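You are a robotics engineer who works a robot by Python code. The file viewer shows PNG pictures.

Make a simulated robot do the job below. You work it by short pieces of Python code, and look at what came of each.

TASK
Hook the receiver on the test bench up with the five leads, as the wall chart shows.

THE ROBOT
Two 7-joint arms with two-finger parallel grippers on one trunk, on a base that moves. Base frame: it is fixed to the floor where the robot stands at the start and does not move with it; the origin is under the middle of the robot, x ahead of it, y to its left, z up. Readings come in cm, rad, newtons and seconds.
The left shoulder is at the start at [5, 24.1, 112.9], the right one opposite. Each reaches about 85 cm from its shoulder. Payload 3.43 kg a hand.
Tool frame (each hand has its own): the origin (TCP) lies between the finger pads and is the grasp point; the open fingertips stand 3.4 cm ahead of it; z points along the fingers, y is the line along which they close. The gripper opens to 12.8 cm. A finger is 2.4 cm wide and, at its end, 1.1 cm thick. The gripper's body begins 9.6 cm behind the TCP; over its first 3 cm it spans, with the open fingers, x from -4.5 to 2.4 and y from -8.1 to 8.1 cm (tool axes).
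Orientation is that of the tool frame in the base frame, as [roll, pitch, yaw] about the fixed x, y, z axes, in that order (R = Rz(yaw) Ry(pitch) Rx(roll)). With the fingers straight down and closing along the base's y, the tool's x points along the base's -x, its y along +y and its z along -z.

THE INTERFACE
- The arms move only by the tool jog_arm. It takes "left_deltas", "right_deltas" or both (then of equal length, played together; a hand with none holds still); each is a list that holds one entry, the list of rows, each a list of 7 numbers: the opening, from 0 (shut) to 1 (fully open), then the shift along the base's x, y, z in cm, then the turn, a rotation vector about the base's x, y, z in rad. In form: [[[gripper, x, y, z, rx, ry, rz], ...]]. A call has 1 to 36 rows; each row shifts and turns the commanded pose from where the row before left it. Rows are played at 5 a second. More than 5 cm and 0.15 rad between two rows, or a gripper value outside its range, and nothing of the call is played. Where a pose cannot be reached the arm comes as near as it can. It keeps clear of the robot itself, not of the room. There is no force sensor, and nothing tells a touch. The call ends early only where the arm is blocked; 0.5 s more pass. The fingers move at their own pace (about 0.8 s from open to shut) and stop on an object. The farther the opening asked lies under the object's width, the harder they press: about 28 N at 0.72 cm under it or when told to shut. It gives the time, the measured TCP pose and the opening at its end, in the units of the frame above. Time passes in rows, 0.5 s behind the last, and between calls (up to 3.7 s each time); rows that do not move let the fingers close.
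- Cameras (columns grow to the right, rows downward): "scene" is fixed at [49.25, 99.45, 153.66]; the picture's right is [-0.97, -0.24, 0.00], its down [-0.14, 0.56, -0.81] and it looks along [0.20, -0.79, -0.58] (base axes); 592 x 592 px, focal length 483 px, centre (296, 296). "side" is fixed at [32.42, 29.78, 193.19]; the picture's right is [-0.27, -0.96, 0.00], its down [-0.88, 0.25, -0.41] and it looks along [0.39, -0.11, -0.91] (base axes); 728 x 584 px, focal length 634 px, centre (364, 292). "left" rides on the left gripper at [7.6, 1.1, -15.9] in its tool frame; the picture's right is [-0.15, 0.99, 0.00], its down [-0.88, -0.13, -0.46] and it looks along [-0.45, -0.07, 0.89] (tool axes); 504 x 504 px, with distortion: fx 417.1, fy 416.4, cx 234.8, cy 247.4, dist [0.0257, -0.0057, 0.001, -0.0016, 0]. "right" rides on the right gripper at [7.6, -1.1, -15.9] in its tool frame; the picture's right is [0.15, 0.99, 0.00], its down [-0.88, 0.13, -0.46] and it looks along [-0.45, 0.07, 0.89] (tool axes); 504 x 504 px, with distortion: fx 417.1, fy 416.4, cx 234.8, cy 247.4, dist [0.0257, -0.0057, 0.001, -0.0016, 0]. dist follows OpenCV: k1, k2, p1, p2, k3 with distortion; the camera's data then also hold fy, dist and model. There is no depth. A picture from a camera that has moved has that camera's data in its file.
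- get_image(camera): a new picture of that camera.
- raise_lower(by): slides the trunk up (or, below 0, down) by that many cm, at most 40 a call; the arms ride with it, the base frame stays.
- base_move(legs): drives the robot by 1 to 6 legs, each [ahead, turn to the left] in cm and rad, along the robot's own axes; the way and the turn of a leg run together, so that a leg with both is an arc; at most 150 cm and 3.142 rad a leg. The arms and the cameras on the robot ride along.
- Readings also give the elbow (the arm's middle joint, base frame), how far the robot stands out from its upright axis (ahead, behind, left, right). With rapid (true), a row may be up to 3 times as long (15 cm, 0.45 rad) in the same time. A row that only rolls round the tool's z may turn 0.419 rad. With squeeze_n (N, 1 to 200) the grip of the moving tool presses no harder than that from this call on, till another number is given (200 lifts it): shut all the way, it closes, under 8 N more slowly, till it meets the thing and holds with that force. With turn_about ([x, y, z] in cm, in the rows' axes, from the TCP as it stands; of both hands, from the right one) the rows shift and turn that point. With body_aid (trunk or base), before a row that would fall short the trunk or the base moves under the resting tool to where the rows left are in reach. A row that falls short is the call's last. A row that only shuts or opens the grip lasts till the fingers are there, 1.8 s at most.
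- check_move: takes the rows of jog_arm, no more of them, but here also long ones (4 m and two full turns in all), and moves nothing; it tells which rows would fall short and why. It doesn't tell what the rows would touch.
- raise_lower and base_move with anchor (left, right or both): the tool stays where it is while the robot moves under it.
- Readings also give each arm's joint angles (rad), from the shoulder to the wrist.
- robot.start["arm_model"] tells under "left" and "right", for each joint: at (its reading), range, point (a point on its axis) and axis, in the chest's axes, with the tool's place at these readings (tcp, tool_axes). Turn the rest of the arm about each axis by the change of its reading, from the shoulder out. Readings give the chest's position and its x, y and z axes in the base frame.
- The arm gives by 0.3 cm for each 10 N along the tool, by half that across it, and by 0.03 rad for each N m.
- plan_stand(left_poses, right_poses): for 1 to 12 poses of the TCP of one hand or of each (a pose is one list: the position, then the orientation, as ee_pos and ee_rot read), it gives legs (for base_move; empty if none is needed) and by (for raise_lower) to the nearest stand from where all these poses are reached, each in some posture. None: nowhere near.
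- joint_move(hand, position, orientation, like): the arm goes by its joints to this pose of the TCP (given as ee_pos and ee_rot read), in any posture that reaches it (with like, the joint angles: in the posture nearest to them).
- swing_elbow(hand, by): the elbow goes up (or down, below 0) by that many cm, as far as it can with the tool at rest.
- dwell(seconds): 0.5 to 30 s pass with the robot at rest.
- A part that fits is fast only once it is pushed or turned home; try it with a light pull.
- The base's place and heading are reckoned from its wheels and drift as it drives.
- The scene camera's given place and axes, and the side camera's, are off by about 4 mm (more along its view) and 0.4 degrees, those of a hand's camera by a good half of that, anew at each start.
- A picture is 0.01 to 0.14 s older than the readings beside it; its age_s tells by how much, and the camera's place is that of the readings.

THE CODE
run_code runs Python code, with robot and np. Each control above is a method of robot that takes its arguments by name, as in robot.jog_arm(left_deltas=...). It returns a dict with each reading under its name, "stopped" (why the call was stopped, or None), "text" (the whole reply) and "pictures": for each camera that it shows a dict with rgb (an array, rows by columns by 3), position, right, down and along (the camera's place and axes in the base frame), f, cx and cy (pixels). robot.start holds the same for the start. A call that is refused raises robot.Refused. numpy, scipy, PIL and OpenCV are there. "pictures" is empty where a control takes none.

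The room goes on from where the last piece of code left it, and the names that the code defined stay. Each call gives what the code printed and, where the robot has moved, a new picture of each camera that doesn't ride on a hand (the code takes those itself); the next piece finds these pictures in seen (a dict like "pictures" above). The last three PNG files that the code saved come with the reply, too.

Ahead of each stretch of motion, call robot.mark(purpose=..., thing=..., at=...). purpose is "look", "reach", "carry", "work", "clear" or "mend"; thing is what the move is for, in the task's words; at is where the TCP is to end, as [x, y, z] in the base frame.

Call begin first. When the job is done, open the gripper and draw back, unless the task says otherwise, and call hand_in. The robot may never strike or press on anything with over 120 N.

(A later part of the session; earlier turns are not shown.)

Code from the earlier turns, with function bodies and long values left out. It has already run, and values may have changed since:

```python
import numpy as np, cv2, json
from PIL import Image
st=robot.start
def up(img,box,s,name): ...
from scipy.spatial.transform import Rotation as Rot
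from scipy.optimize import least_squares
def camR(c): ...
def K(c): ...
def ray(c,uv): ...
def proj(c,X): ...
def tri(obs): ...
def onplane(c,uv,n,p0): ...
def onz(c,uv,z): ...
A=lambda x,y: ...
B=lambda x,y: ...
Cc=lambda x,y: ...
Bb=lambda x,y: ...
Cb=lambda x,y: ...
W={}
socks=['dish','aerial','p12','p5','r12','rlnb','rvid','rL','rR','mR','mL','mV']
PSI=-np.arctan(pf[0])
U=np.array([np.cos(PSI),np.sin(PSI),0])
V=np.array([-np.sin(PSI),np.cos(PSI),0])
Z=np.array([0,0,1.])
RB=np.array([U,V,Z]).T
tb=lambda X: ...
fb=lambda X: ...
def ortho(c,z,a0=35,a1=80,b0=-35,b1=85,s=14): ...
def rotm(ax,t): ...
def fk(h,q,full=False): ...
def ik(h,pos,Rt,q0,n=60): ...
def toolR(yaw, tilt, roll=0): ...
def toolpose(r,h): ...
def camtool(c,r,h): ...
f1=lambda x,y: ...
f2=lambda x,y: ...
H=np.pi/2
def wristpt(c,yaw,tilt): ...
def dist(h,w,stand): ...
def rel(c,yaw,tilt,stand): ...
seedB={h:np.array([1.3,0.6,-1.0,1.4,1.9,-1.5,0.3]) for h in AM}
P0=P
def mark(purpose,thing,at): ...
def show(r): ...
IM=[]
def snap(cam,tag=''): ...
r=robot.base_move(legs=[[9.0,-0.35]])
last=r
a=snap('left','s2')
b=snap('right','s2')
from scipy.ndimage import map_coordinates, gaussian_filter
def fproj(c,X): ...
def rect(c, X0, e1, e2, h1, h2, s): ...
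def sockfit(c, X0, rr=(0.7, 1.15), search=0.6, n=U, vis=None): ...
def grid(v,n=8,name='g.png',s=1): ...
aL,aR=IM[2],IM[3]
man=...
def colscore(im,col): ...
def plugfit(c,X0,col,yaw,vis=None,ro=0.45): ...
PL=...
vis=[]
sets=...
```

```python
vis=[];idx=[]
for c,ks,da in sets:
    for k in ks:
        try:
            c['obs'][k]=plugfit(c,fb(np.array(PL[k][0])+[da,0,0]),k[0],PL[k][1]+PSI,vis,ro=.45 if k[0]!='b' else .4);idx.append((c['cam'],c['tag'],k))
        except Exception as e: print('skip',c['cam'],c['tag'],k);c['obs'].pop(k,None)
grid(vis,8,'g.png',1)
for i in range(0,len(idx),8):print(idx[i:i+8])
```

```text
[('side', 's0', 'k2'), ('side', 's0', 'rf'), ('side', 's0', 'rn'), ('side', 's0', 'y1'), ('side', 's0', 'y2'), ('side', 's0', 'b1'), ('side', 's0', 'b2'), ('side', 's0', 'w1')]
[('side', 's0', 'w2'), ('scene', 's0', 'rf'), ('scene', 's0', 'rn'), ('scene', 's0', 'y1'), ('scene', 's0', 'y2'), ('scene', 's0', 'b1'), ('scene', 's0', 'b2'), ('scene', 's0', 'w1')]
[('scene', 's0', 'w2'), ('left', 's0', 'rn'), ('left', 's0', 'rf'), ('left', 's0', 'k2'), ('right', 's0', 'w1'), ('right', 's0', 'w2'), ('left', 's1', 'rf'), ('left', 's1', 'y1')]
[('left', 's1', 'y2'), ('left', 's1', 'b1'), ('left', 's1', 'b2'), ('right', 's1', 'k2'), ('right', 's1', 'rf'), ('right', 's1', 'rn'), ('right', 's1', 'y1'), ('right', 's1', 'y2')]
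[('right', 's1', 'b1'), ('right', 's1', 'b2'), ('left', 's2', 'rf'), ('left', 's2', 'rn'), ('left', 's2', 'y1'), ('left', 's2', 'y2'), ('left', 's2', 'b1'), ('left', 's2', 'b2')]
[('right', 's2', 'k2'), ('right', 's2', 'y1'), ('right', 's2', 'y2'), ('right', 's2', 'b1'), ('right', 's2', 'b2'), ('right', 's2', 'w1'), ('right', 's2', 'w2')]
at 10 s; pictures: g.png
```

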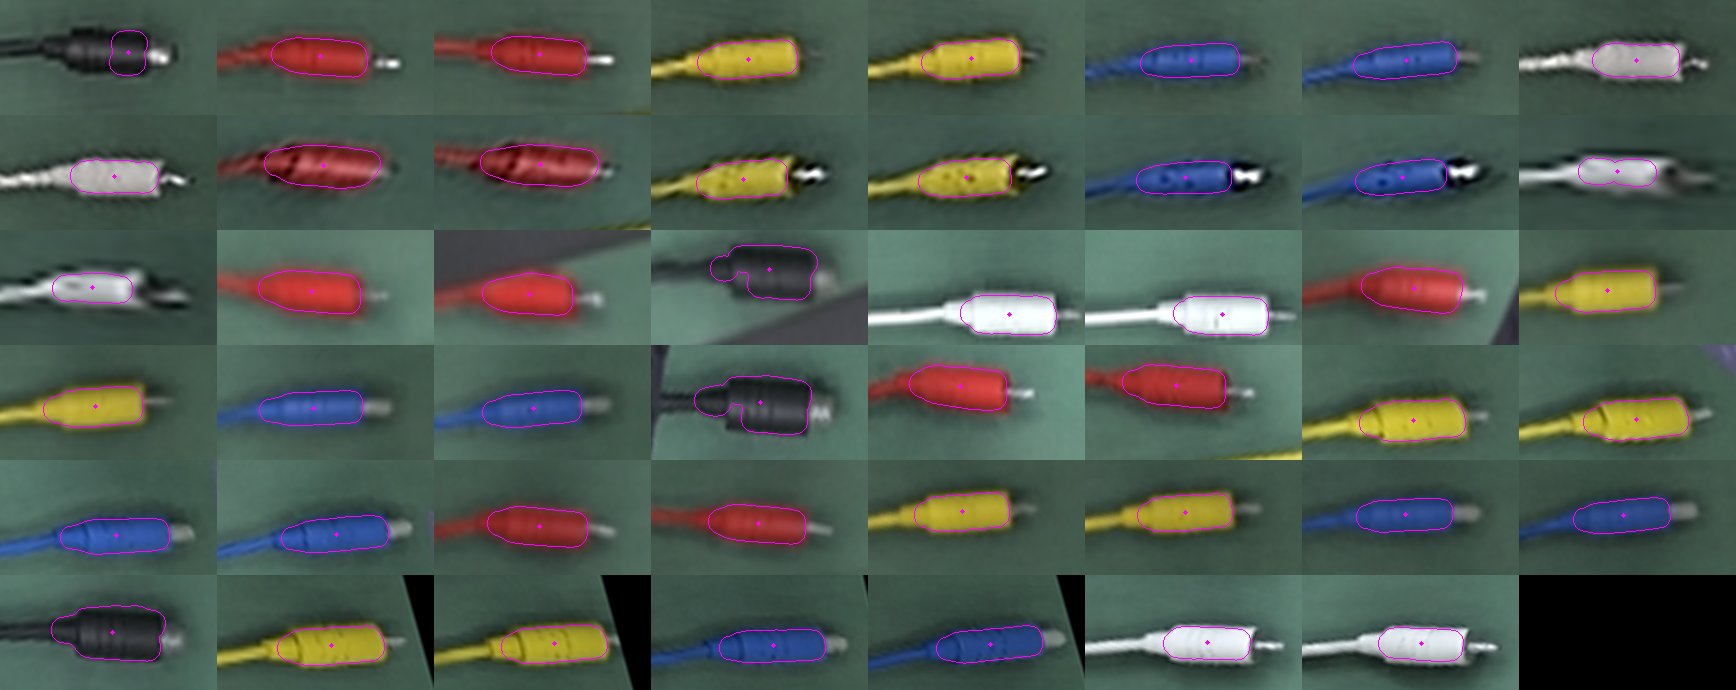

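```python
for c,ks,da in sets: c['obs'].pop('k2',None)
for k in('w1','w2'): P0['scene']['obs'].pop(k,None)
for c in list(P0.values())+IM: c['st']=int(c['tag'][1])
CAL={k:np.zeros(6) for k in('left','right','scene','side')};DR={0:np.zeros(3)}
PT={k:W[k].copy() for k in socks};PT.update({k:fb(PL[k][0]) for k in PL if k[0]!='k'})
PDIR={k:PL[k][1]+PSI for k in PL}
PIV=np.array([60.,20,0])
def drift(d):
    R=rotm(Z,d[2]);return R,PIV-R@PIV+np.array([d[0],d[1],0])   # odometry -> world
def corr(c,cal=None,dr=None,nz=None):
    cal=CAL[c['cam']] if cal is None else cal
    R=camR(c).T;p=np.array(c['position'],float)+R@cal[:3];R=R@Rot.from_rotvec(cal[3:]).as_matrix()
    if c['cam'] in('left','right'):
        if nz is not None:
            tcp=p+R[:,2]*17.6;Rn=Rot.from_rotvec(nz[3:]).as_matrix();p=tcp+Rn@(p-tcp)+nz[:3];R=Rn@R
        Rd,td=drift(DR[c['st']] if dr is None else dr);p=Rd@p+td;R=Rd@R
    d=dict(c);d.update(position=p,right=R[:,0],down=R[:,1],along=R[:,2]);return d
FING={'left':[], 'right':[]}
def BA(verbose=True):
    ims=[c for c in list(P0.values())+IM if c.get('obs')]
    names=[k for k in PT if any(k in c['obs'] for c in ims)];sts=sorted({c['st'] for c in ims if c['cam'] in('left','right')}-{0})
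    hi=[c for c in ims if c['cam'] in('left','right')]
    cams=list(CAL)
    x0=np.r_[np.concatenate([CAL[k] for k in cams]),np.concatenate([DR.get(s,np.zeros(3)) for s in sts]),np.concatenate([PT[k] for k in names]),np.concatenate([c.get('nz',np.zeros(6)) for c in hi])]
    o1=24;o2=o1+3*len(sts);o3=o2+3*len(names)
    Wt={}
    for c in ims:
        cc=corr(c,dr=DR.get(c['st'],np.zeros(3)));w=[]
        for k in c['obs']:
            sg=0.25 if c['cam'] in('left','right') else 0.3
            Cv=np.eye(2)*sg**2
            if k in PDIR:
                d=np.array([np.cos(PDIR[k]),np.sin(PDIR[k]),0]);j=fproj(cc,PT[k]+d*.15)-fproj(cc,PT[k]);Cv=Cv*1.5+np.outer(j,j)
            w.append(np.linalg.cholesky(np.linalg.inv(Cv)).T)
        Wt[id(c)]=np.array(w)
    def unpack(x):
        cal={k:x[6*i:6*i+6] for i,k in enumerate(cams)};dr={0:np.zeros(3)};dr.update({s:x[o1+3*i:o1+3*i+3] for i,s in enumerate(sts)})
        pt={k:x[o2+3*i:o2+3*i+3] for i,k in enumerate(names)};nz={id(c):x[o3+6*i:o3+6*i+6] for i,c in enumerate(hi)}
        return cal,dr,pt,nz
    def res(x,rep=False):
        cal,dr,pt,nz=unpack(x);r=[]
        for c in ims:
            cc=corr(c,cal[c['cam']],dr.get(c['st']),nz.get(id(c)));e=fproj(cc,[pt[k] for k in c['obs']])-np.array(list(c['obs'].values()))
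            ew=np.einsum('nij,nj->ni',Wt[id(c)],e);r.append(ew.ravel())
            if rep: print(c['cam'],c['tag'],len(e),'rms',np.sqrt((ew**2).mean()).round(2),'worst',list(c['obs'])[np.abs(ew).max(1).argmax()],np.abs(ew).max().round(1),'nz',None if id(c) not in nz else np.r_[nz[id(c)][:3],nz[id(c)][3:]*1000])
        for k in cams:
            s_=(0.25,0.004) if k in('left','right') else (0.4,0.007);r.append(cal[k]/np.array([s_[0],s_[0],s_[0]*1.3]+[s_[1]]*3))
        for s in sts: r.append(dr[s]/[2,2,.05])
        for v in nz.values(): r.append(v/np.array([.05]*3+[.001]*3))
        zs=np.array([pt[k][2] for k in socks]);r.append((zs-zs.mean())/.01)
        xy=np.array([pt[k][:2] for k in socks]);pf=np.polyfit(xy[:,1],xy[:,0],1);r.append((np.polyval(pf,xy[:,1])-xy[:,0])/.02)
        zs=np.array([pt[k][2]+(0.1 if k[0]=='b' else 0) for k in names if k in PDIR and k[0]!='k']);r.append((zs-zs.mean())/.03)
        for k in names:
            if k.startswith('sp'): r.append([(pt[k][2]-np.mean([pt[j][2] for j in names if j.startswith('sp')]))/.01])
        return np.concatenate(r)
    sol=least_squares(res,x0,loss='soft_l1',f_scale=2,x_scale='jac',max_nfev=30)
    cal,dr,pt,nz=unpack(sol.x);CAL.update(cal);DR.update(dr);PT.update(pt)
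    for c in hi:c['nz']=nz[id(c)]
    if verbose:
        res(sol.x,True);cov=np.linalg.pinv(sol.jac.T@sol.jac);sd=np.sqrt(np.diag(cov))
        for i,k in enumerate(cams): print(k,CAL[k][:3],CAL[k][3:]*1000,'sd',sd[6*i:6*i+3],sd[6*i+3:6*i+6]*1000)
        print({s:np.r_[DR[s][:2],DR[s][2]*1000] for s in DR})
        for i,k in enumerate(names):
            if not k.startswith('sp'):print(k,tb(PT[k]),sd[o2+3*i:o2+3*i+3])
BA()
```

```text
scene s0 18 rms 0.35 worst rR 1.1 nz None
right s0 2 rms 0.04 worst w1 0.1 nz [-0.01 -0.   -0.   -0.    0.08  0.  ]
left s0 2 rms 0.14 worst rn 0.2 nz [ 0.   -0.    0.   -0.01 -0.1  -0.03]
side s0 20 rms 0.21 worst p5 0.6 nz None
left s1 5 rms 0.23 worst b1 0.4 nz [-0.02  0.02 -0.01  0.24  0.31  0.08]
right s1 6 rms 0.2 worst y1 0.5 nz [ 0.02 -0.02  0.01 -0.13 -0.31 -0.25]
left s2 14 rms 0.26 worst rR 0.6 nz [ 0.01 -0.02  0.02 -0.18 -0.22 -0.02]
right s2 10 rms 0.11 worst r12 0.3 nz [-0.01  0.02 -0.01  0.16  0.22  0.17]
left [ 0.05  0.13 -0.48] [-1.34  2.67  0.7 ] sd [0.19 0.21 0.23] [2.96 2.6  2.49]
right [-0.06 -0.11  0.09] [ 1.29 -1.68  0.71] sd [0.21 0.21 0.23] [3.21 3.05 2.59]
scene [-0.04  0.31  0.44] [ 0.67 -1.41 -2.03] sd [0.34 0.31 0.4 ] [2.11 3.09 4.62]
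side [-0.1  -0.01  0.11] [ 0.98 -4.14 -0.66] sd [0.32 0.36 0.32] [3.52 3.05 3.21]
{0: array([0., 0., 0.]), 1: array([-0.34,  0.58,  9.81]), 2: array([-0.29,  0.45,  4.56])}
dish [72.5  72.8  87.02] [0.36 0.32 0.36]
aerial [72.53 67.15 87.02] [0.35 0.3  0.36]
p12 [72.59 55.91 87.02] [0.34 0.26 0.36]
p5 [72.62 49.9  87.02] [0.34 0.25 0.36]
r12 [72.69 36.33 87.02] [0.33 0.24 0.36]
rlnb [72.72 31.3  87.02] [0.33 0.23 0.36]
rvid [72.75 24.27 87.03] [0.33 0.24 0.36]
rL [72.78 19.76 87.02] [0.33 0.25 0.36]
rR [72.79 15.28 87.02] [0.33 0.26 0.36]
mR [72.9  -5.3  87.02] [0.35 0.32 0.36]
mL [72.93 -9.82 87.02] [0.36 0.34 0.36]
mV [ 72.95 -14.33  87.02] [0.36 0.36 0.36]
rf [63.07 38.21 82.36] [0.31 0.24 0.37]
rn [59.15 38.97 82.36] [0.3  0.23 0.37]
y1 [55.14 50.11 82.37] [0.29 0.25 0.37]
y2 [51.15 49.79 82.37] [0.28 0.24 0.37]
b1 [47.35 47.35 82.27] [0.27 0.24 0.37]
b2 [43.37 46.95 82.27] [0.26 0.24 0.37]
w1 [48.19  5.02 82.37] [0.27 0.27 0.37]
w2 [44.29  4.12 82.37] [0.26 0.27 0.37]
at 10 s; pictures: none, as the robot has not moved
```

```python
def refit_bench():
    global PSI,U,V,RB
    Xs=np.array([PT[k] for k in socks]);pf=np.polyfit(Xs[:,1],Xs[:,0],1);PSI=-np.arctan(pf[0])
    U=np.array([np.cos(PSI),np.sin(PSI),0]);V=np.array([-np.sin(PSI),np.cos(PSI),0]);RB=np.array([U,V,Z]).T
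refit_bench();print(PSI,{k:tb(PT[k]) for k in PT})
ST=2
def b2o(p,R=None):
    Rd,td=drift(DR[ST]);po=Rd.T@(fb(p)-td)
    return po if R is None else (po,Rd.T@RB@R)
def o2b(p,R=None):
    Rd,td=drift(DR[ST]);pb=tb(Rd@np.array(p)+td)
    return pb if R is None else (pb,RB.T@Rd@R)
def cur(h): return o2b(*toolpose(last,h))
def chest(r=None):
    r=r or last;return np.array(r['chest position']),np.array(r['chest axes']).T
def ikb(h,p,R,q0):
    po,Ro=b2o(p,R);c,Rc=chest();return ik(h,Rc.T@(po-c),Rc.T@Ro,q0,100)
def fkb(h,q):
    p,R,ps,_=fk(h,q,True);c,Rc=chest();pb,Rb=o2b(Rc@p+c,Rc@R);return pb,Rb,np.array([o2b(Rc@x+c) for x in ps])
pw=np.array([50,-5,104.]);Rw=toolR(H-.2,.2)
q1,e,_=ikb('right',pw,Rw,seedB['right']);q0=np.array(last['right_joint angles']);print(q1,e)
for t in np.linspace(0,1,11):
    p,R,ps=fkb('right',q0+(q1-q0)*t);print(round(t,1),p,p+R[:,2]*3.4,'cam',p+R@[9,-1,-16],'wrist',ps[5],'elbow',ps[3])
print(cur('left')[0])
```

```text
-0.15227335946066214 {'dish': array([72.87, 72.43, 87.02]), 'aerial': array([72.88, 66.78, 87.02]), 'p12': array([72.88, 55.53, 87.02]), 'p5': array([72.88, 49.52, 87.02]), 'r12': array([72.88, 35.95, 87.02]), 'rlnb': array([72.88, 30.92, 87.02]), 'rvid': array([72.88, 23.9 , 87.03]), 'rL': array([72.88, 19.39, 87.02]), 'rR': array([72.87, 14.9 , 87.02]), 'mR': array([72.87, -5.68, 87.02]), 'mL': array([ 72.88, -10.2 ,  87.02]), 'mV': array([ 72.88, -14.71,  87.02]), 'rf': array([63.27, 37.88, 82.36]), 'rn': array([59.36, 38.66, 82.36]), 'y1': array([55.4 , 49.82, 82.37]), 'y2': array([51.41, 49.53, 82.37]), 'b1': array([47.59, 47.1 , 82.27]), 'b2': array([43.61, 46.72, 82.27]), 'w1': array([48.21,  4.77, 82.37]), 'w2': array([44.31,  3.89, 82.37])}
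[ 1.71  1.2  -1.26  1.93  1.92 -1.82 -0.71] 1.5987211554602254e-14
0.0 [ 45.39  21.61 112.84] [ 45.39  21.61 109.44] cam [ 36.36  22.03 128.84] wrist [ 45.41  21.58 136.44] elbow [ 44.63  -5.21 122.82]
0.1 [ 40.1   27.57 115.24] [ 39.1   28.86 112.26] cam [ 36.29  22.04 132.36] wrist [ 47.02  18.61 135.95] elbow [ 43.65  -7.86 122.1 ]
0.2 [ 37.4   32.14 122.65] [ 35.82  34.53 120.82] cam [ 38.1   21.05 137.3 ] wrist [ 48.38  15.55 135.34] elbow [ 42.44 -10.39 121.34]
0.3 [ 39.79  33.81 132.39] [ 38.39  36.9  132.07] cam [ 42.46  18.38 142.02] wrist [ 49.47  12.4  134.61] elbow [ 40.99 -12.77 120.54]
0.4 [ 47.44  31.65 140.49] [ 47.03  34.89 141.46] cam [ 48.8   13.78 144.58] wrist [ 50.29   9.21 133.77] elbow [ 39.31 -15.   119.72]
0.5 [ 58.02  25.85 143.37] [ 59.06  28.71 144.89] cam [ 55.43   7.65 143.6 ] wrist [ 50.82   6.   132.83] elbow [ 37.43 -17.04 118.9 ]
0.6 [ 67.62  17.75 139.46] [ 70.    19.91 140.56] cam [ 60.24   0.92 139.03] wrist [ 51.06   2.78 131.81] elbow [ 35.35 -18.89 118.1 ]
0.7 [ 72.44   9.41 129.95] [ 75.53  10.83 129.84] cam [ 61.66  -5.31 132.22] wrist [ 51.    -0.41 130.71] elbow [ 33.1  -20.51 117.31]
0.8 [ 70.44   2.63 118.29] [ 73.29   3.52 116.67] cam [ 59.39 -10.29 125.29] wrist [ 50.65  -3.56 129.56] elbow [ 30.69 -21.91 116.57]
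0.9 [ 62.08  -1.93 108.64] [ 63.82  -1.25 105.8 ] cam [ 54.43 -13.97 120.22] wrist [ 50.    -6.62 128.36] elbow [ 28.15 -23.07 115.87]
1.0 [ 50.  -5. 104.] [ 50.13  -4.34 100.67] cam [ 48.59 -16.96 117.89] wrist [ 49.06  -9.59 127.13] elbow [ 25.5  -23.98 115.24]
[ 50.76  44.55 121.37]
at 10 s; pictures: none, as the robot has not moved
```

```python
pw=np.array([48,-5,104.]);q1,e,_=ikb('right',pw,Rw,seedB['right'])
po,Ro=b2o(pw,Rw)
mark('reach','black lead',po)
try:
    r=robot.joint_move(hand='right',position=po.tolist(),orientation=Rot.from_matrix(Ro).as_euler('xyz').tolist(),like=q1.tolist());show(r);last=r
    print(cur('right'))
except robot.Refused as e: print('refused',e)
```

```text
None {'clock': 16.3, 'left_ee_pos': [57.33, 35.9, 121.36], 'left_ee_rot': [3.14, 0.0, 2.825], 'left_finger_gap': 12.8, 'left_joint angles': [2.407, 0.745, -1.525, 1.756, -0.796, 2.007, -1.934], 'left_elbow': [54.62, 62.23, 131.35], 'right_ee_pos': [46.84, -12.65, 104.04], 'right_ee_rot': [-3.141, 0.201, -1.931], 'right_finger_gap': 12.79, 'right_joint angles': [1.613, 1.248, -1.136, 2.0, 1.932, -1.841, -0.675], 'right_elbow': [20.26, -27.8, 114.15], 'trunk travel left (down, up)': [-30.0, 10.1], 'robot x, y, heading': [20.87, 27.38, -0.314], 'stands out': [45.1, 28.0, 49.9, 59.7], 'chest position': [20.91, 27.43, 113.05]}
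(array([ 48.02,  -5.04, 104.04]), array([[-0.2 , -0.98,  0.04],
       [-0.96,  0.2 ,  0.2 ],
       [-0.2 , -0.  , -0.98]]))
at 16 s; pictures: scene, side
```

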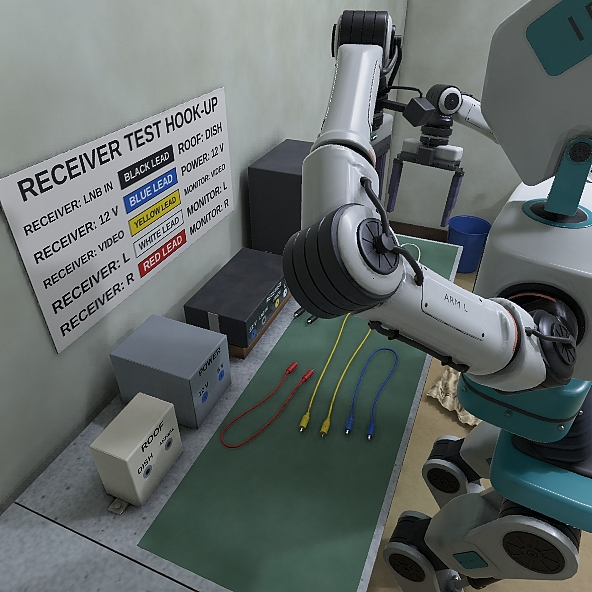

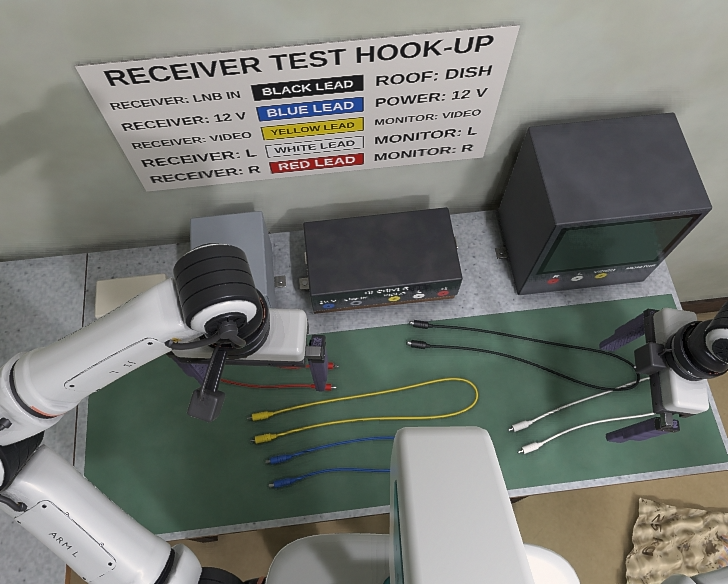

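```python
def snap(cam,tag=''):
    r=robot.get_image(camera=cam);c=r['pictures'][cam];c.update(cam=cam,tag=tag,st=ST,obs={},r=last)
    if cam in('left','right'): IM.append(c)
    return c
def big(c,name='h1.png',s=2,box=None):
    im=c['rgb'] if box is None else c['rgb'][box[1]:box[3],box[0]:box[2]]
    Image.fromarray(im).resize((int(im.shape[1]*s),int(im.shape[0]*s)),Image.LANCZOS).save(name)
c=snap('right','rw');big(c)
def plugview(c,pb,yaw,s=70,h1=3.6,h2=1.8):
    d=RB@np.array([np.cos(yaw),np.sin(yaw),0]);e=np.cross(d,Z)
    im=rect(corr(c,nz=c.get('nz')),fb(pb),d,e,h1,h2,s).copy();H_,W_=im.shape[:2]
    for i in range(-int(h1),int(h1)+1):
        x=W_//2+i*s;cv2.line(im,(x,0),(x,12),(255,255,0),1);cv2.line(im,(x,H_-12),(x,H_),(255,255,0),1)
    cv2.line(im,(0,H_//2),(25,H_//2),(255,255,0),1);cv2.line(im,(W_-25,H_//2),(W_,H_//2),(255,255,0),1);cv2.drawMarker(im,(W_//2,H_//2),(255,0,255),0,10,1)
    return im
grid([plugview(x,p,H-.2) for p in[(65.4,20.1,82.45),(69.2,19.1,82.45)] for x in(aR,IM[1],c)],3,'g.png')
```

```text
at 16 s; pictures: h1.png, g.png
```

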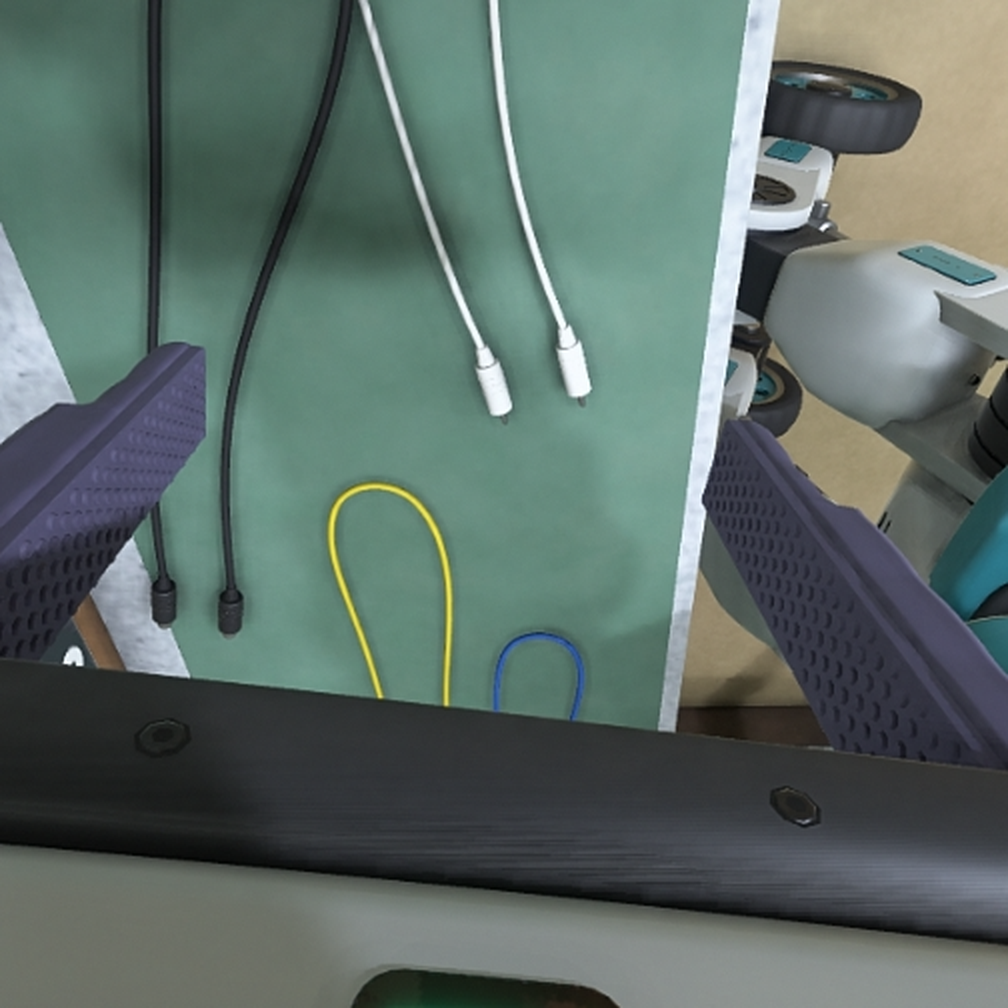

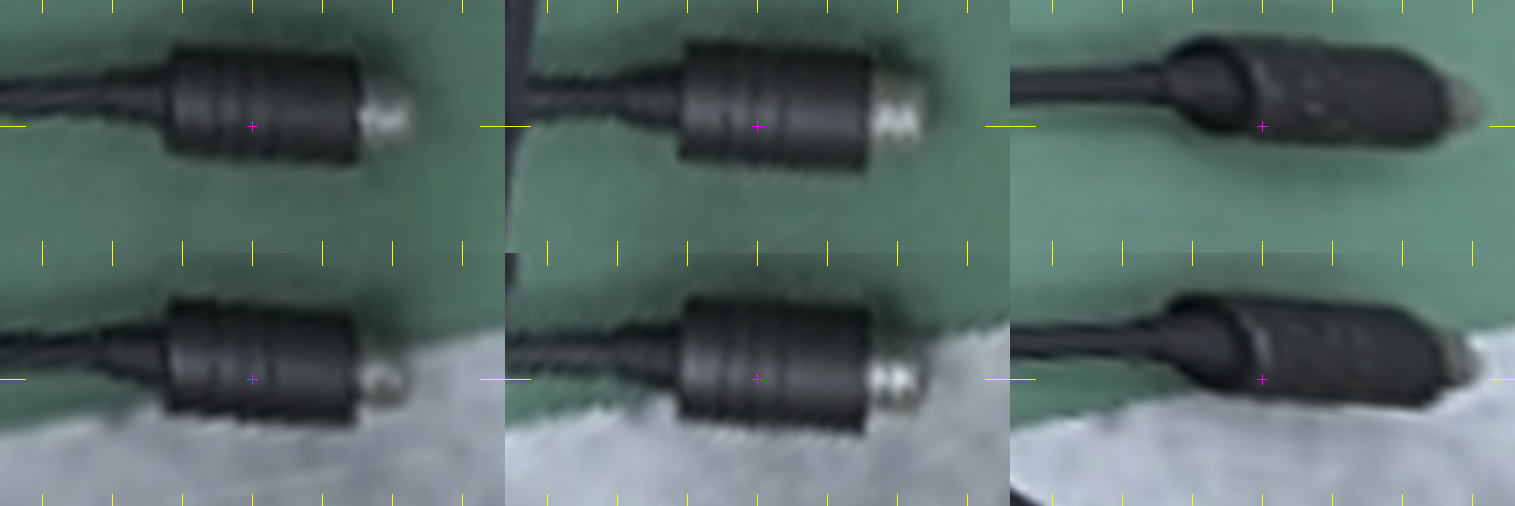

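```python
from scipy.optimize import minimize
from scipy.spatial import ConvexHull
# dims: body radius, body length, pin radius, pin length, relief r0, r1, length
DIM={'k':[.75,2.7,.45,.8,.48,.33,.95],'r':[.65,2.7,.16,.9,.48,.33,.95],'b':[.55,2.7,.27,.95,.45,.3,.95]}
DIM['y']=DIM['w']=DIM['r']
_an=np.linspace(0,2*np.pi,40,endpoint=False)
def circ(X,d,r):
    e1=np.cross(d,Z);e1/=np.linalg.norm(e1);e2=np.cross(d,e1);return X+r*(np.cos(_an)[:,None]*e1+np.sin(_an)[:,None]*e2)
def outline(c,X,d,dm,step=1.0,parts=(0,1,2)):
    rb,lb,rp,lp,r0,r1,lr=dm
    segs=[(-lb/2,rb,lb/2,rb),(lb/2,rp,lb/2+lp,rp),(-lb/2,r0,-lb/2-lr,r1)];Hs=[]
    for s0,a,s1,b in segs:
        uv=fproj(c,np.vstack([circ(X+d*s0,d,a),circ(X+d*s1,d,b)]));Hs.append((uv,ConvexHull(uv)))
    out=[]
    for i in parts:
        uv,h=Hs[i];v=uv[h.vertices];w=np.roll(v,-1,0);ln=np.linalg.norm(w-v,axis=1);cs=np.r_[0,np.cumsum(ln)]
        n=max(12,int(cs[-1]/step));t=(np.arange(n)+.5)/n*cs[-1];j=np.searchsorted(cs,t)-1
        p=v[j]+(w-v)[j]*((t-cs[j])/ln[j])[:,None];tn=(w-v)[j]/ln[j][:,None];nn=np.stack([tn[:,1],-tn[:,0]],1);wt=np.full(n,cs[-1]/n)
        for k,(u2,h2) in enumerate(Hs):
            if k!=i: wt=wt*np.clip((p@h2.equations[:,:2].T+h2.equations[:,2]).max(1)+.5,0,1)
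        out.append((p,nn,wt))
    return [np.concatenate(x) for x in zip(*out)]
def grads(c,sg):
    key=('G',sg)
    if key not in c:
        im=c['rgb'].astype(float);im=np.sqrt(im+8)*16
        from scipy.ndimage import spline_filter
        c[key]=[[spline_filter(gaussian_filter(im[...,k],sg,order=o)) for o in((0,1),(1,0))] for k in range(3)]
    return c[key]
def edgescore(G,p,n,w):
    co=[p[:,1],p[:,0]]
    g=np.array([map_coordinates(a,co,order=3,prefilter=False)*n[:,0]+map_coordinates(b,co,order=3,prefilter=False)*n[:,1] for a,b in G])
    m=np.sqrt((g**2).sum(0));return (w*np.sqrt(m+4)).sum()/w.sum()
def dirv(yaw,pitch=0): return np.array([np.cos(yaw)*np.cos(pitch),np.sin(yaw)*np.cos(pitch),np.sin(pitch)])
def drawplug(c,cc,X,d,dm,s=7,hw=40,extra=()):
    u=np.round(fproj(cc,X)).astype(int);pad=np.pad(c['rgb'],((hw,hw),(hw,hw),(0,0)))
    im=cv2.resize(pad[u[1]:u[1]+2*hw,u[0]:u[0]+2*hw],None,fx=s,fy=s,interpolation=cv2.INTER_CUBIC)
    p,n,w=outline(cc,X,d,dm,1.5)
    for q in list(p[w>.5])+list(extra): cv2.circle(im,tuple(np.round((q-u+hw+.5)*s-.5).astype(int)),1,(255,0,255),-1)
    return im
def fitplug(c,pb,yaw,col,search=.6,fityaw=True,vis=None,hw=30,s=5,parts=(0,1,2)):
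    cc=corr(c,nz=c.get('nz'));dm=DIM[col]
    def f(x,sg):
        return -edgescore(grads(c,sg),*outline(cc,fb(np.array(pb)+[x[0],x[1],0]),RB@dirv(yaw+(x[2]*.3 if fityaw else 0)),dm,parts=parts))
    gs=np.arange(-search,search+.01,.15);x=min(((a,b,0) for a in gs for b in gs),key=lambda x:f(x,1.3))
    for sg,dl in((1.3,.1),(.7,.04)):
        x=minimize(f,x,args=(sg,),method='Nelder-Mead',options={'initial_simplex':np.array(x)+np.vstack([np.zeros(3),np.eye(3)*dl]),'xatol':.004,'fatol':1e-3}).x
    p=np.array(pb)+[x[0],x[1],0];y=yaw+(x[2]*.3 if fityaw else 0)
    if vis is not None: vis.append(drawplug(c,cc,fb(p),RB@dirv(y),dm,s,hw))
    return p,y,fproj(cc,fb(p))
rw=IM[4];vis=[]
for k,p,y in[('k2',(65.65,20.2,82.45),H-.26),('k1',(69.45,19.2,82.45),H-.26),('w1',(48.2,4.9,82.37),H+.25),('w2',(44.3,4,82.37),H+.25)]:
    for x in (aR,IM[1] if k[0]=='k' else P0['right'],rw):
        print(k,x['tag'],fitplug(x,p,y,k[0],search=.9,vis=vis)[:2])
grid(vis,6,'g.png')
```

```text
k2 s2 (array([65.11, 20.27, 82.45]), np.float64(1.3009821710240839))
k2 s1 (array([65.15, 20.4 , 82.45]), np.float64(1.311923707151175))
k2 rw (array([65.05, 20.76, 82.45]), np.float64(1.3035850687261095))
k1 s2 (array([68.97, 19.24, 82.45]), np.float64(1.2946900281325666))
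k1 s1 (array([69.02, 19.4 , 82.45]), np.float64(1.296456122381876))
k1 rw (array([68.88, 19.68, 82.45]), np.float64(1.3087559351772173))
w1 s2 (array([48.18,  5.03, 82.37]), np.float64(1.7920823021096057))
w1 s0 (array([48.14,  4.88, 82.37]), np.float64(1.7832043752477802))
w1 rw (array([48.15,  5.49, 82.37]), np.float64(1.7900568418618714))
w2 s2 (array([44.31,  4.15, 82.37]), np.float64(1.7913985400210322))
w2 s0 (array([44.25,  4.  , 82.37]), np.float64(1.7816792076444037))
w2 rw (array([44.25,  4.6 , 82.37]), np.float64(1.7852832710931617))
at 16 s; pictures: g.png
```

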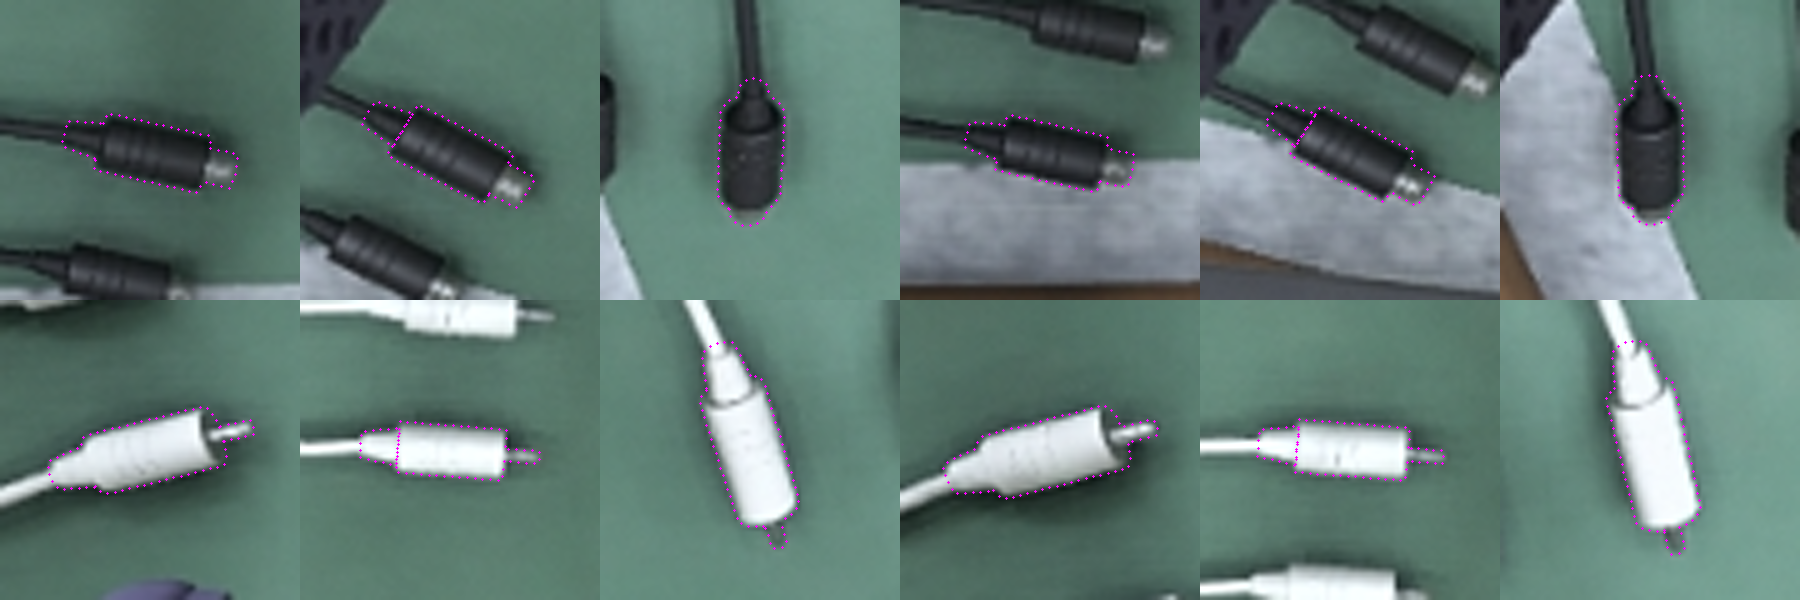

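```python
PY={k:PL[k][1] for k in PL};PY.update(k1=1.30,k2=1.305,w1=1.79,w2=1.79)
PT['k1']=fb([68.97,19.3,82.45]);PT['k2']=fb([65.1,20.3,82.45])
sets=[(P0['side'],['k1','k2','rf','rn','y1','y2','b1','b2','w1','w2']),(P0['scene'],['k2','rf','rn','y1','y2','b1','b2','w1','w2']),
(P0['left'],['rn','rf','k2']),(P0['right'],['w1','w2']),(IM[0],['rf','y1','y2','b1','b2']),(IM[1],['k1','k2','rf','rn','y1','y2','b1','b2']),
(aL,['rf','rn','y1','y2','b1','b2']),(aR,['k1','k2','y1','y2','b1','b2','w1','w2']),(rw,['k1','k2','w1','w2'])]
vis=[];ys={k:[] for k in PL}
for c,ks in sets:
    for k in ks:
        p,y,uv=fitplug(c,tb(PT[k]),PY[k],k[0],search=.6 if c is rw else .45,vis=vis,hw=22,s=4);c['obs'][k]=uv
        if c['cam'] in('left','right'): ys[k].append(y)
PY={k:float(np.median(ys[k])) for k in ys};print(PY)
grid(vis,10,'g.png')
PDIR={}
import inspect
RAD=lambda k:DIM[k[0]][0]
def BA(verbose=True,ims=None):
    ims=ims or [c for c in list(P0.values())+IM if c.get('obs')]
    names=[k for k in PT if any(k in c['obs'] for c in ims)];sts=sorted({c['st'] for c in ims if c['cam'] in('left','right')}-{0})
    hi=[c for c in ims if c['cam'] in('left','right')];cams=list(CAL)
    x0=np.r_[np.concatenate([CAL[k] for k in cams]),np.concatenate([DR.get(s,np.zeros(3)) for s in sts]),np.concatenate([PT[k] for k in names]),np.concatenate([c.get('nz',np.zeros(6)) for c in hi])]
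    o1=24;o2=o1+3*len(sts);o3=o2+3*len(names)
    def unpack(x):
        cal={k:x[6*i:6*i+6] for i,k in enumerate(cams)};dr={0:np.zeros(3)};dr.update({s:x[o1+3*i:o1+3*i+3] for i,s in enumerate(sts)})
        pt={k:x[o2+3*i:o2+3*i+3] for i,k in enumerate(names)};nz={id(c):x[o3+6*i:o3+6*i+6] for i,c in enumerate(hi)}
        return cal,dr,pt,nz
    cache={}
    def res(x,rep=False):
        cal,dr,pt,nz=unpack(x);r=[]
        for c in ims:
            X=np.array([pt[k] for k in c['obs']]);n_=nz.get(id(c));key=np.r_[cal[c['cam']],dr.get(c['st'],0),0 if n_ is None else n_,X.ravel()].tobytes()
            if key not in cache:
                cc=corr(c,cal[c['cam']],dr.get(c['st']),n_);e=fproj(cc,X)-np.array(list(c['obs'].values()))
                sg=np.array([(.2 if k in socks else .3)*(1 if n_ is not None else 1.3) for k in c['obs']]);cache[key]=e/sg[:,None]
            ew=cache[key];r.append(ew.ravel())
            if rep: print(c['cam'],c['tag'],len(ew),'rms',np.sqrt((ew**2).mean()).round(2),'worst',list(c['obs'])[np.abs(ew).max(1).argmax()],np.abs(ew).max().round(1),'nz',None if n_ is None else np.r_[n_[:3],n_[3:]*1000])
        for k in cams:
            s_=(0.22,0.004) if k in('left','right') else (0.4,0.007);r.append(cal[k]/np.array([s_[0],s_[0],s_[0]*1.5]+[s_[1]]*3))
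        for s in sts: r.append(dr[s]/[2,2,.05])
        for v in nz.values(): r.append(v/np.array([.05]*3+[.001]*3))
        zs=np.array([pt[k][2] for k in socks]);r.append((zs-zs.mean())/.01)
        xy=np.array([pt[k][:2] for k in socks]);m=xy-xy.mean(0);r.append((m[:,1]*(m[:,0]@m[:,1])/(m[:,1]@m[:,1])-m[:,0])/.02)
        zs=np.array([pt[k][2]-RAD(k) for k in names if k not in socks and not k.startswith('sp')]);r.append((zs-zs.mean())/.04)
        sp=np.array([pt[k][2] for k in names if k.startswith('sp')])
        if len(sp): r.append((sp-sp.mean())/.01)
        return np.concatenate(r)
    sol=least_squares(res,x0,loss='soft_l1',f_scale=2,x_scale='jac',max_nfev=25)
    cal,dr,pt,nz=unpack(sol.x);CAL.update(cal);DR.update(dr);PT.update(pt)
    for c in hi:c['nz']=nz[id(c)]
    refit_bench()
    if verbose:
        res(sol.x,True);cov=np.linalg.pinv(sol.jac.T@sol.jac);sd=np.sqrt(np.diag(cov))
        for i,k in enumerate(cams): print(k,CAL[k][:3],CAL[k][3:]*1000,'sd',sd[6*i:6*i+3],sd[6*i+3:6*i+6]*1000)
        print({s:np.r_[DR[s][:2],DR[s][2]*1000] for s in DR},PSI)
        print(' '.join(f"{k}{tb(PT[k])}" for k in names if not k.startswith('sp')), 'zsd',sd[o2+2].round(2))
BA()
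```

```text
{'k1': 1.2963745710722554, 'k2': 1.3042267147745732, 'rf': -1.7365799106647748, 'rn': -1.7496391297017668, 'y1': 1.6359642599120865, 'y2': 1.643016623613343, 'b1': 1.657644770182984, 'b2': 1.658935286046706, 'w1': 1.790857360183289, 'w2': 1.785321949780627}
scene s0 21 rms 1.19 worst w1 5.1 nz None
right s0 2 rms 0.14 worst w2 0.2 nz [ 0.01  0.03  0.01  0.31 -0.13  0.15]
left s0 3 rms 0.29 worst rf 0.5 nz [ 0.   -0.02 -0.   -0.27 -0.03 -0.44]
side s0 22 rms 0.36 worst rf 1.3 nz None
left s1 5 rms 0.4 worst rf 0.8 nz [-0.01  0.04 -0.01  0.52  0.15  0.29]
right s1 8 rms 0.26 worst rf 0.6 nz [ 0.01 -0.04  0.01 -0.46 -0.21 -0.43]
left s2 14 rms 0.39 worst rf 1.1 nz [ 0.   -0.01  0.02 -0.07 -0.19 -0.01]
right s2 12 rms 0.27 worst rL 0.6 nz [-0.01  0.03 -0.03  0.58  0.57 -0.03]
right rw 4 rms 0.3 worst k1 0.6 nz [ 0.   -0.02  0.01  0.06 -0.4   0.06]
left [ 0.05  0.02 -0.72] [-1.02  2.52  4.68] sd [0.15 0.17 0.22] [2.64 2.   2.55]
right [ 0.14 -0.09 -0.25] [ 3.75 -1.92  1.85] sd [0.12 0.15 0.21] [2.29 2.17 2.49]
scene [0.99 0.61 0.56] [ 5.19 -6.54 16.04] sd [0.4  0.27 0.42] [1.88 3.23 4.15]
side [0.11 0.07 0.27] [ 0.11 -4.64  5.87] sd [0.29 0.34 0.34] [3.14 2.66 3.26]
{0: array([0., 0., 0.]), 1: array([-0.31,  0.43,  3.7 ]), 2: array([-0.29,  0.24,  1.94])} -0.15958112185224507
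dish[72.25 72.64 87.48] aerial[72.26 67.01 87.48] p12[72.26 55.81 87.48] p5[72.26 49.84 87.48] r12[72.25 36.34 87.48] rlnb[72.25 31.35 87.48] rvid[72.26 24.36 87.48] rL[72.26 19.88 87.48] rR[72.25 15.44 87.48] mR[72.25 -4.97 87.48] mL[72.26 -9.45 87.48] mV[ 72.26 -13.93  87.48] rf[62.79 38.07 82.5 ] rn[58.87 38.81 82.51] y1[54.94 50.36 82.51] y2[50.94 50.05 82.52] b1[47.13 47.6  82.45] b2[43.15 47.22 82.44] w1[47.87  5.4  82.55] w2[43.98  4.49 82.55] k1[68.59 19.7  82.61] k2[64.73 20.73 82.62] zsd 0.27
at 16 s; pictures: g.png
```

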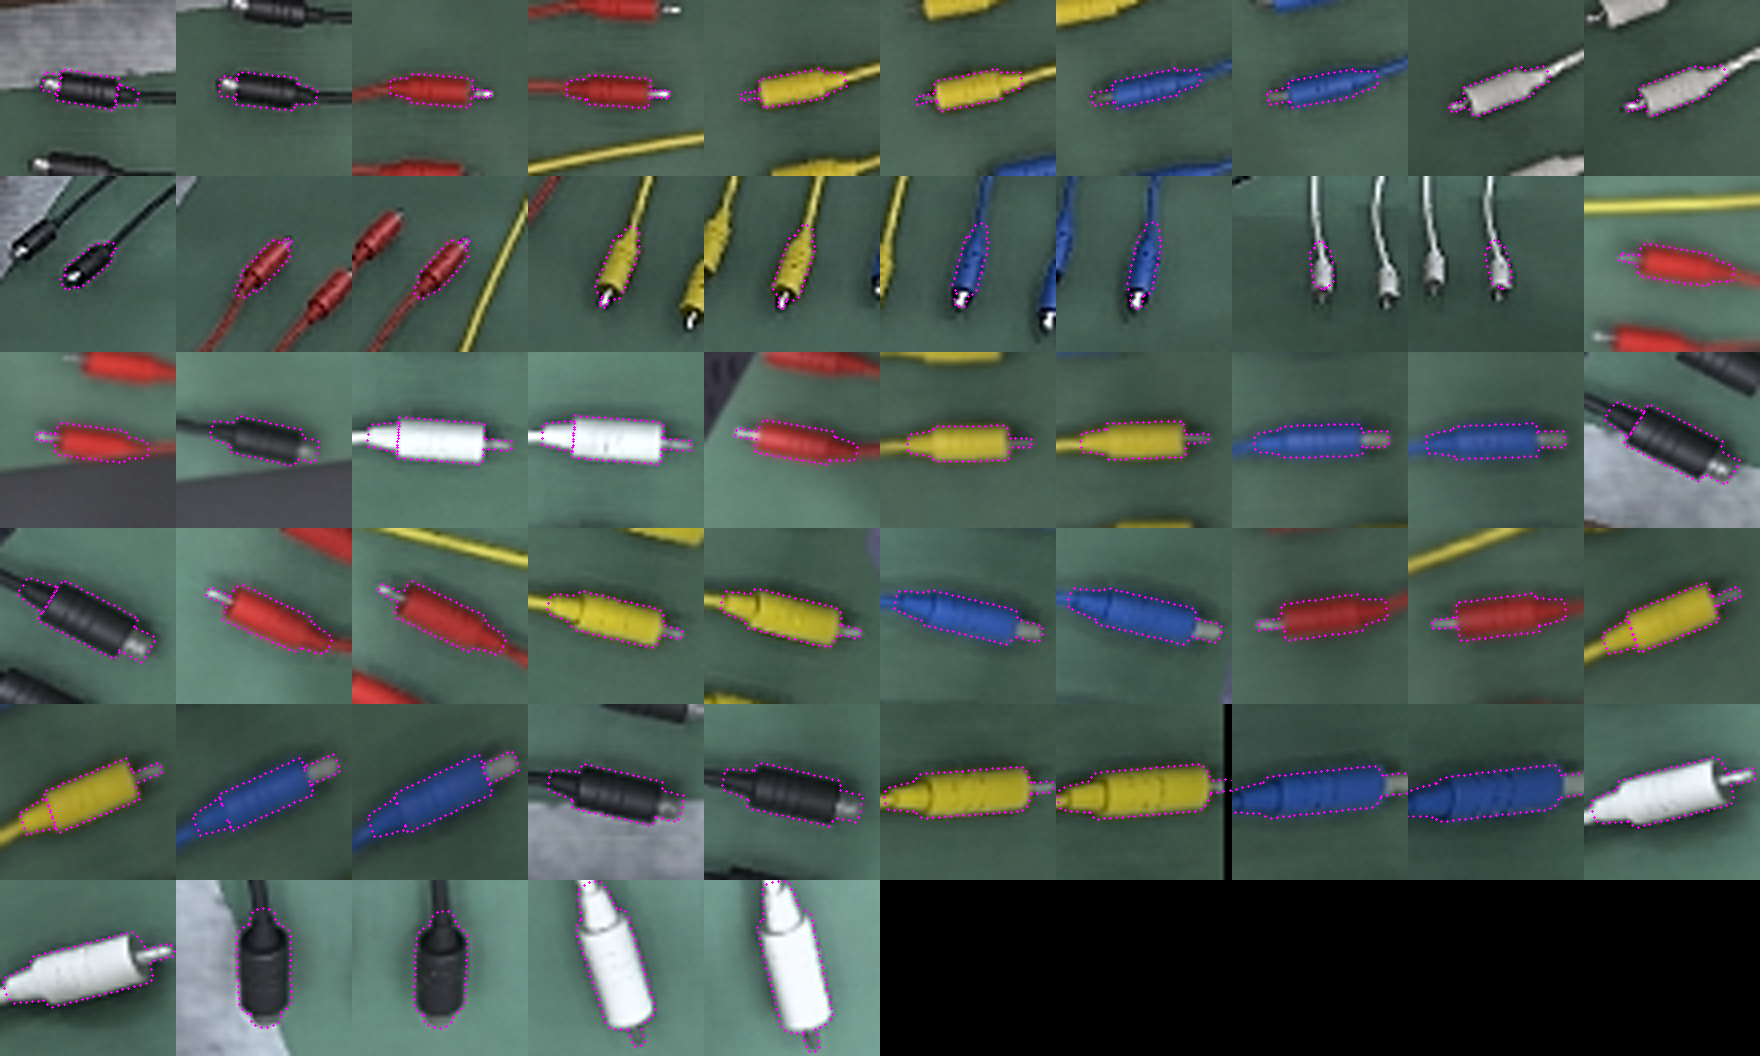

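```python
for k in ['k2','y1','y2','b1','b2','w1','w2']: P0['scene']['obs'].pop(k)
P0['left']['r']=P0['right']['r']=st
for c in [P0['left'],P0['right']]+IM:
    if 'left_ee_pos' in c['r']:
        ct=camtool(c,c['r'],c['cam']);print(c['cam'],c['tag'],np.round(ct['position'],2),np.round(Rot.from_matrix(camR(ct).T).as_rotvec()*1000,1))
v=[]
for c,boxes in((IM[0],[(70,195),(335,155)]),(P0['left'],[(70,195),(335,155)]),(P0['right'],[(60,160),(335,200)]),(aR,[(60,160),(335,200)])):
    for x,y in boxes: v.append(cv2.resize(c['rgb'][y:y+70,x:x+56],None,fx=8,fy=8,interpolation=cv2.INTER_CUBIC))
grid(v,4,'g.png')
```

```text
left s0 [  7.59   1.13 -15.87] [-349.2 -405.3 1680.8]
right s0 [  7.72  -1.22 -15.89] [-391.3 -338.9 1396.3]
right rw [  7.72  -1.11 -15.91] [-391.1 -334.8 1396.2]
at 16 s; pictures: g.png
```

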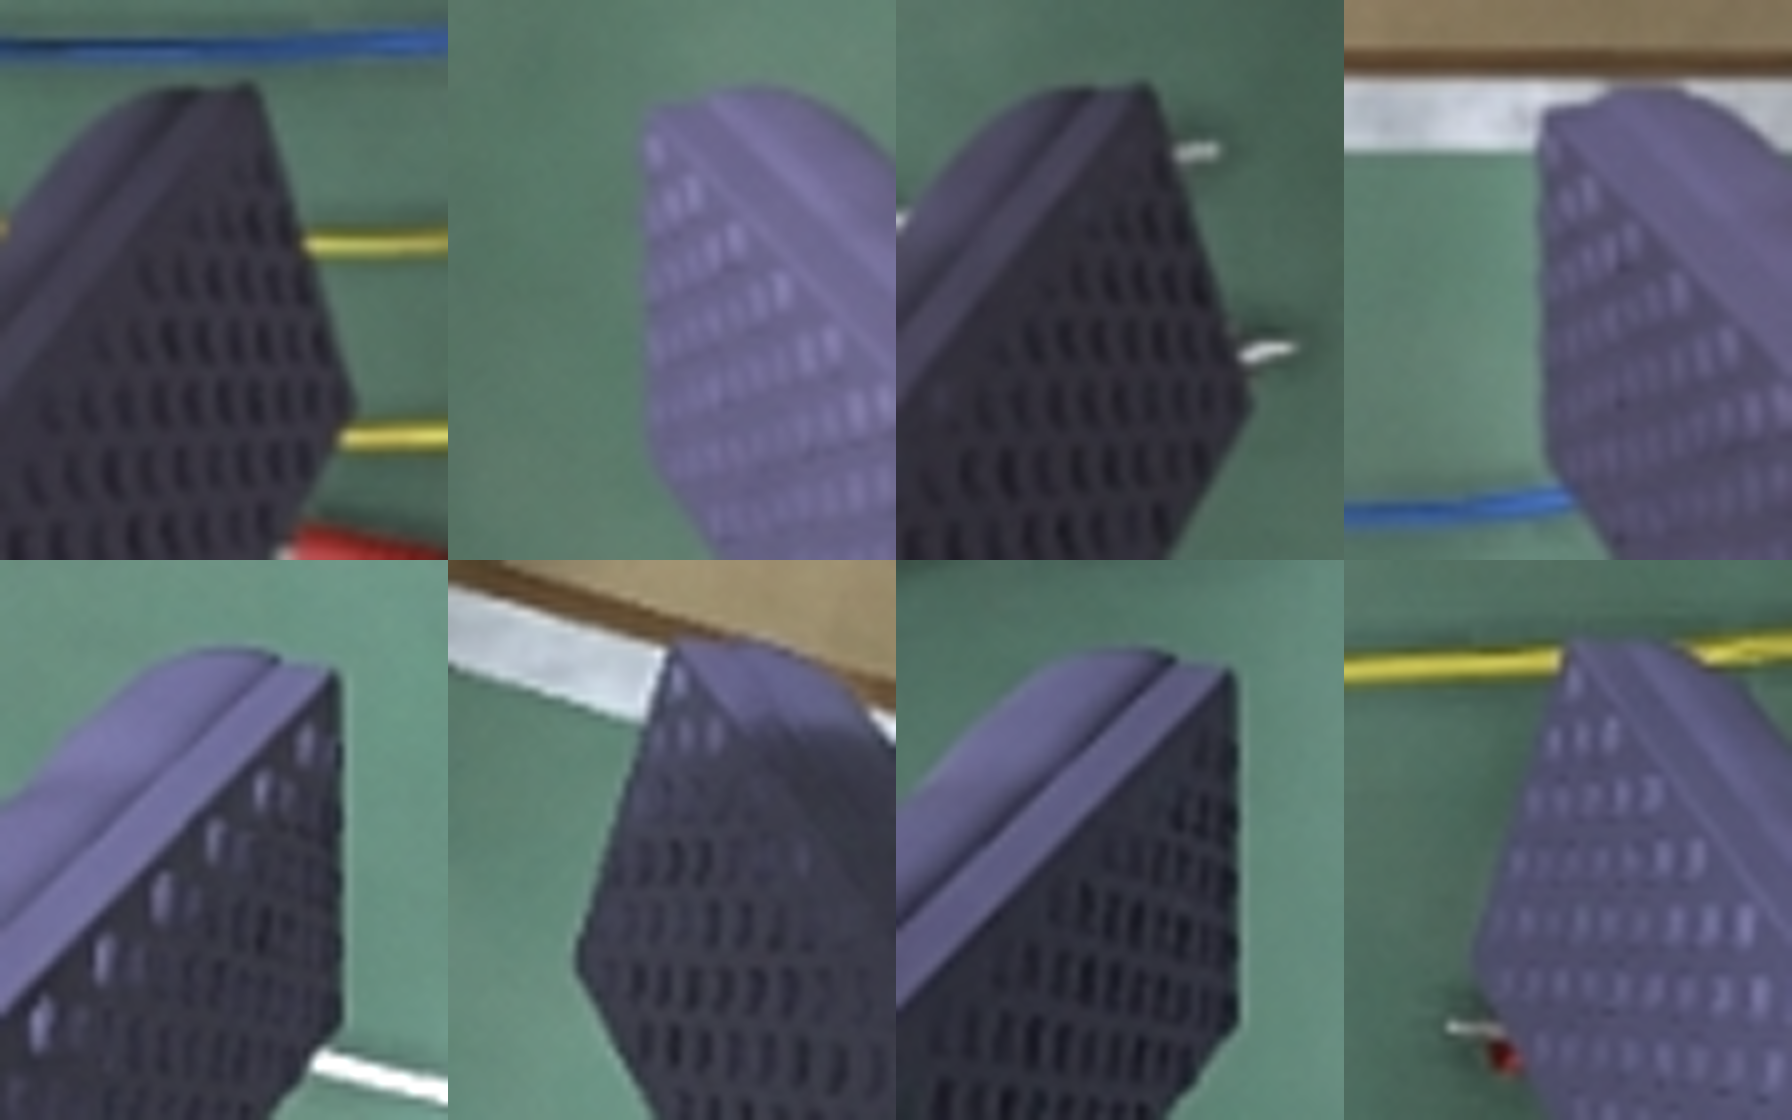

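```python
for c in [P0['left'],IM[0],aL,P0['right'],IM[1],aR]: print(c['cam'],c['tag'],c['position'],np.round(c['along'][2],4),np.round(c['right'][2],4))
FC={'left':np.array([(101.4,205.0),(114.25,245.4),(358.9,168.0),(359.75,212.25)]),'right':np.array([(101.75,173.25),(102.5,217.25),(362.5,209.9),(350.25,250.5)])}
def nomcam(h):
    # nominal camera in tool frame: mean of all readings, both hands mirrored
    ps=[];Rs=[];M=np.diag([1,-1,1.])
    for c in [P0['left'],P0['right']]+IM:
        if 'left_ee_pos' in c['r']:
            ct=camtool(c,c['r'],c['cam']);p=ct['position'];R=camR(ct).T
            if c['cam']!=h: p=M@p;R=M@R@np.diag([-1,1,1.])
            ps.append(p);Rs.append(R)
    R=Rot.from_matrix(np.array(Rs)).mean().as_matrix();d={k:v for k,v in P0[h].items() if k in('f','fy','cx','cy','dist')}
    d.update(position=np.mean(ps,0),right=R[:,0],down=R[:,1],along=R[:,2],cam='x');return d
NOM={h:nomcam(h) for h in FC}
def toolcam(h,cal=None): return corr(NOM[h],CAL[h] if cal is None else cal)
for h in FC:
    def rs(x):
        cc=toolcam(h,x);e=fproj(cc,[(1.2,-6.4,3.4),(-1.2,-6.4,3.4),(1.2,6.4,3.4),(-1.2,6.4,3.4)])-FC[h]
        return np.r_[e.ravel()/.5,x/[.22,.22,.33,.004,.004,.004]]
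    s=least_squares(rs,np.zeros(6));print(h,NOM[h]['position'],s.x[:3],s.x[3:]*1000,s.fun[:8]*.5)
```

```text
left s0 [ 24.22  20.45 137.22] -0.8898 -0.0011
left s1 [ 35.88  49.85 137.17] -0.89 -0.0001
left s2 [ 50.44  39.23 137.22] -0.8911 0.001
right s0 [ 22.55  -5.47 128.82] -0.8899 0.0003
right s1 [ 34.78  24.07 128.89] -0.8902 -0.0001
right s2 [ 40.75  15.27 128.86] -0.8906 0.0009
left [  7.68   1.15 -15.89] [ 0.14  0.04 -0.37] [-1.49  0.95  2.62] [-0.16 -0.93  0.38  0.82  0.06 -0.6  -0.24  0.8 ]
right [  7.68  -1.15 -15.89] [ 0.15 -0.21 -0.18] [-0.43 -0.11 -0.81] [ 0.55 -0.87 -0.28  1.07  0.27 -0.89 -0.56  0.71]
at 16 s; pictures: none, as the robot has not moved
```

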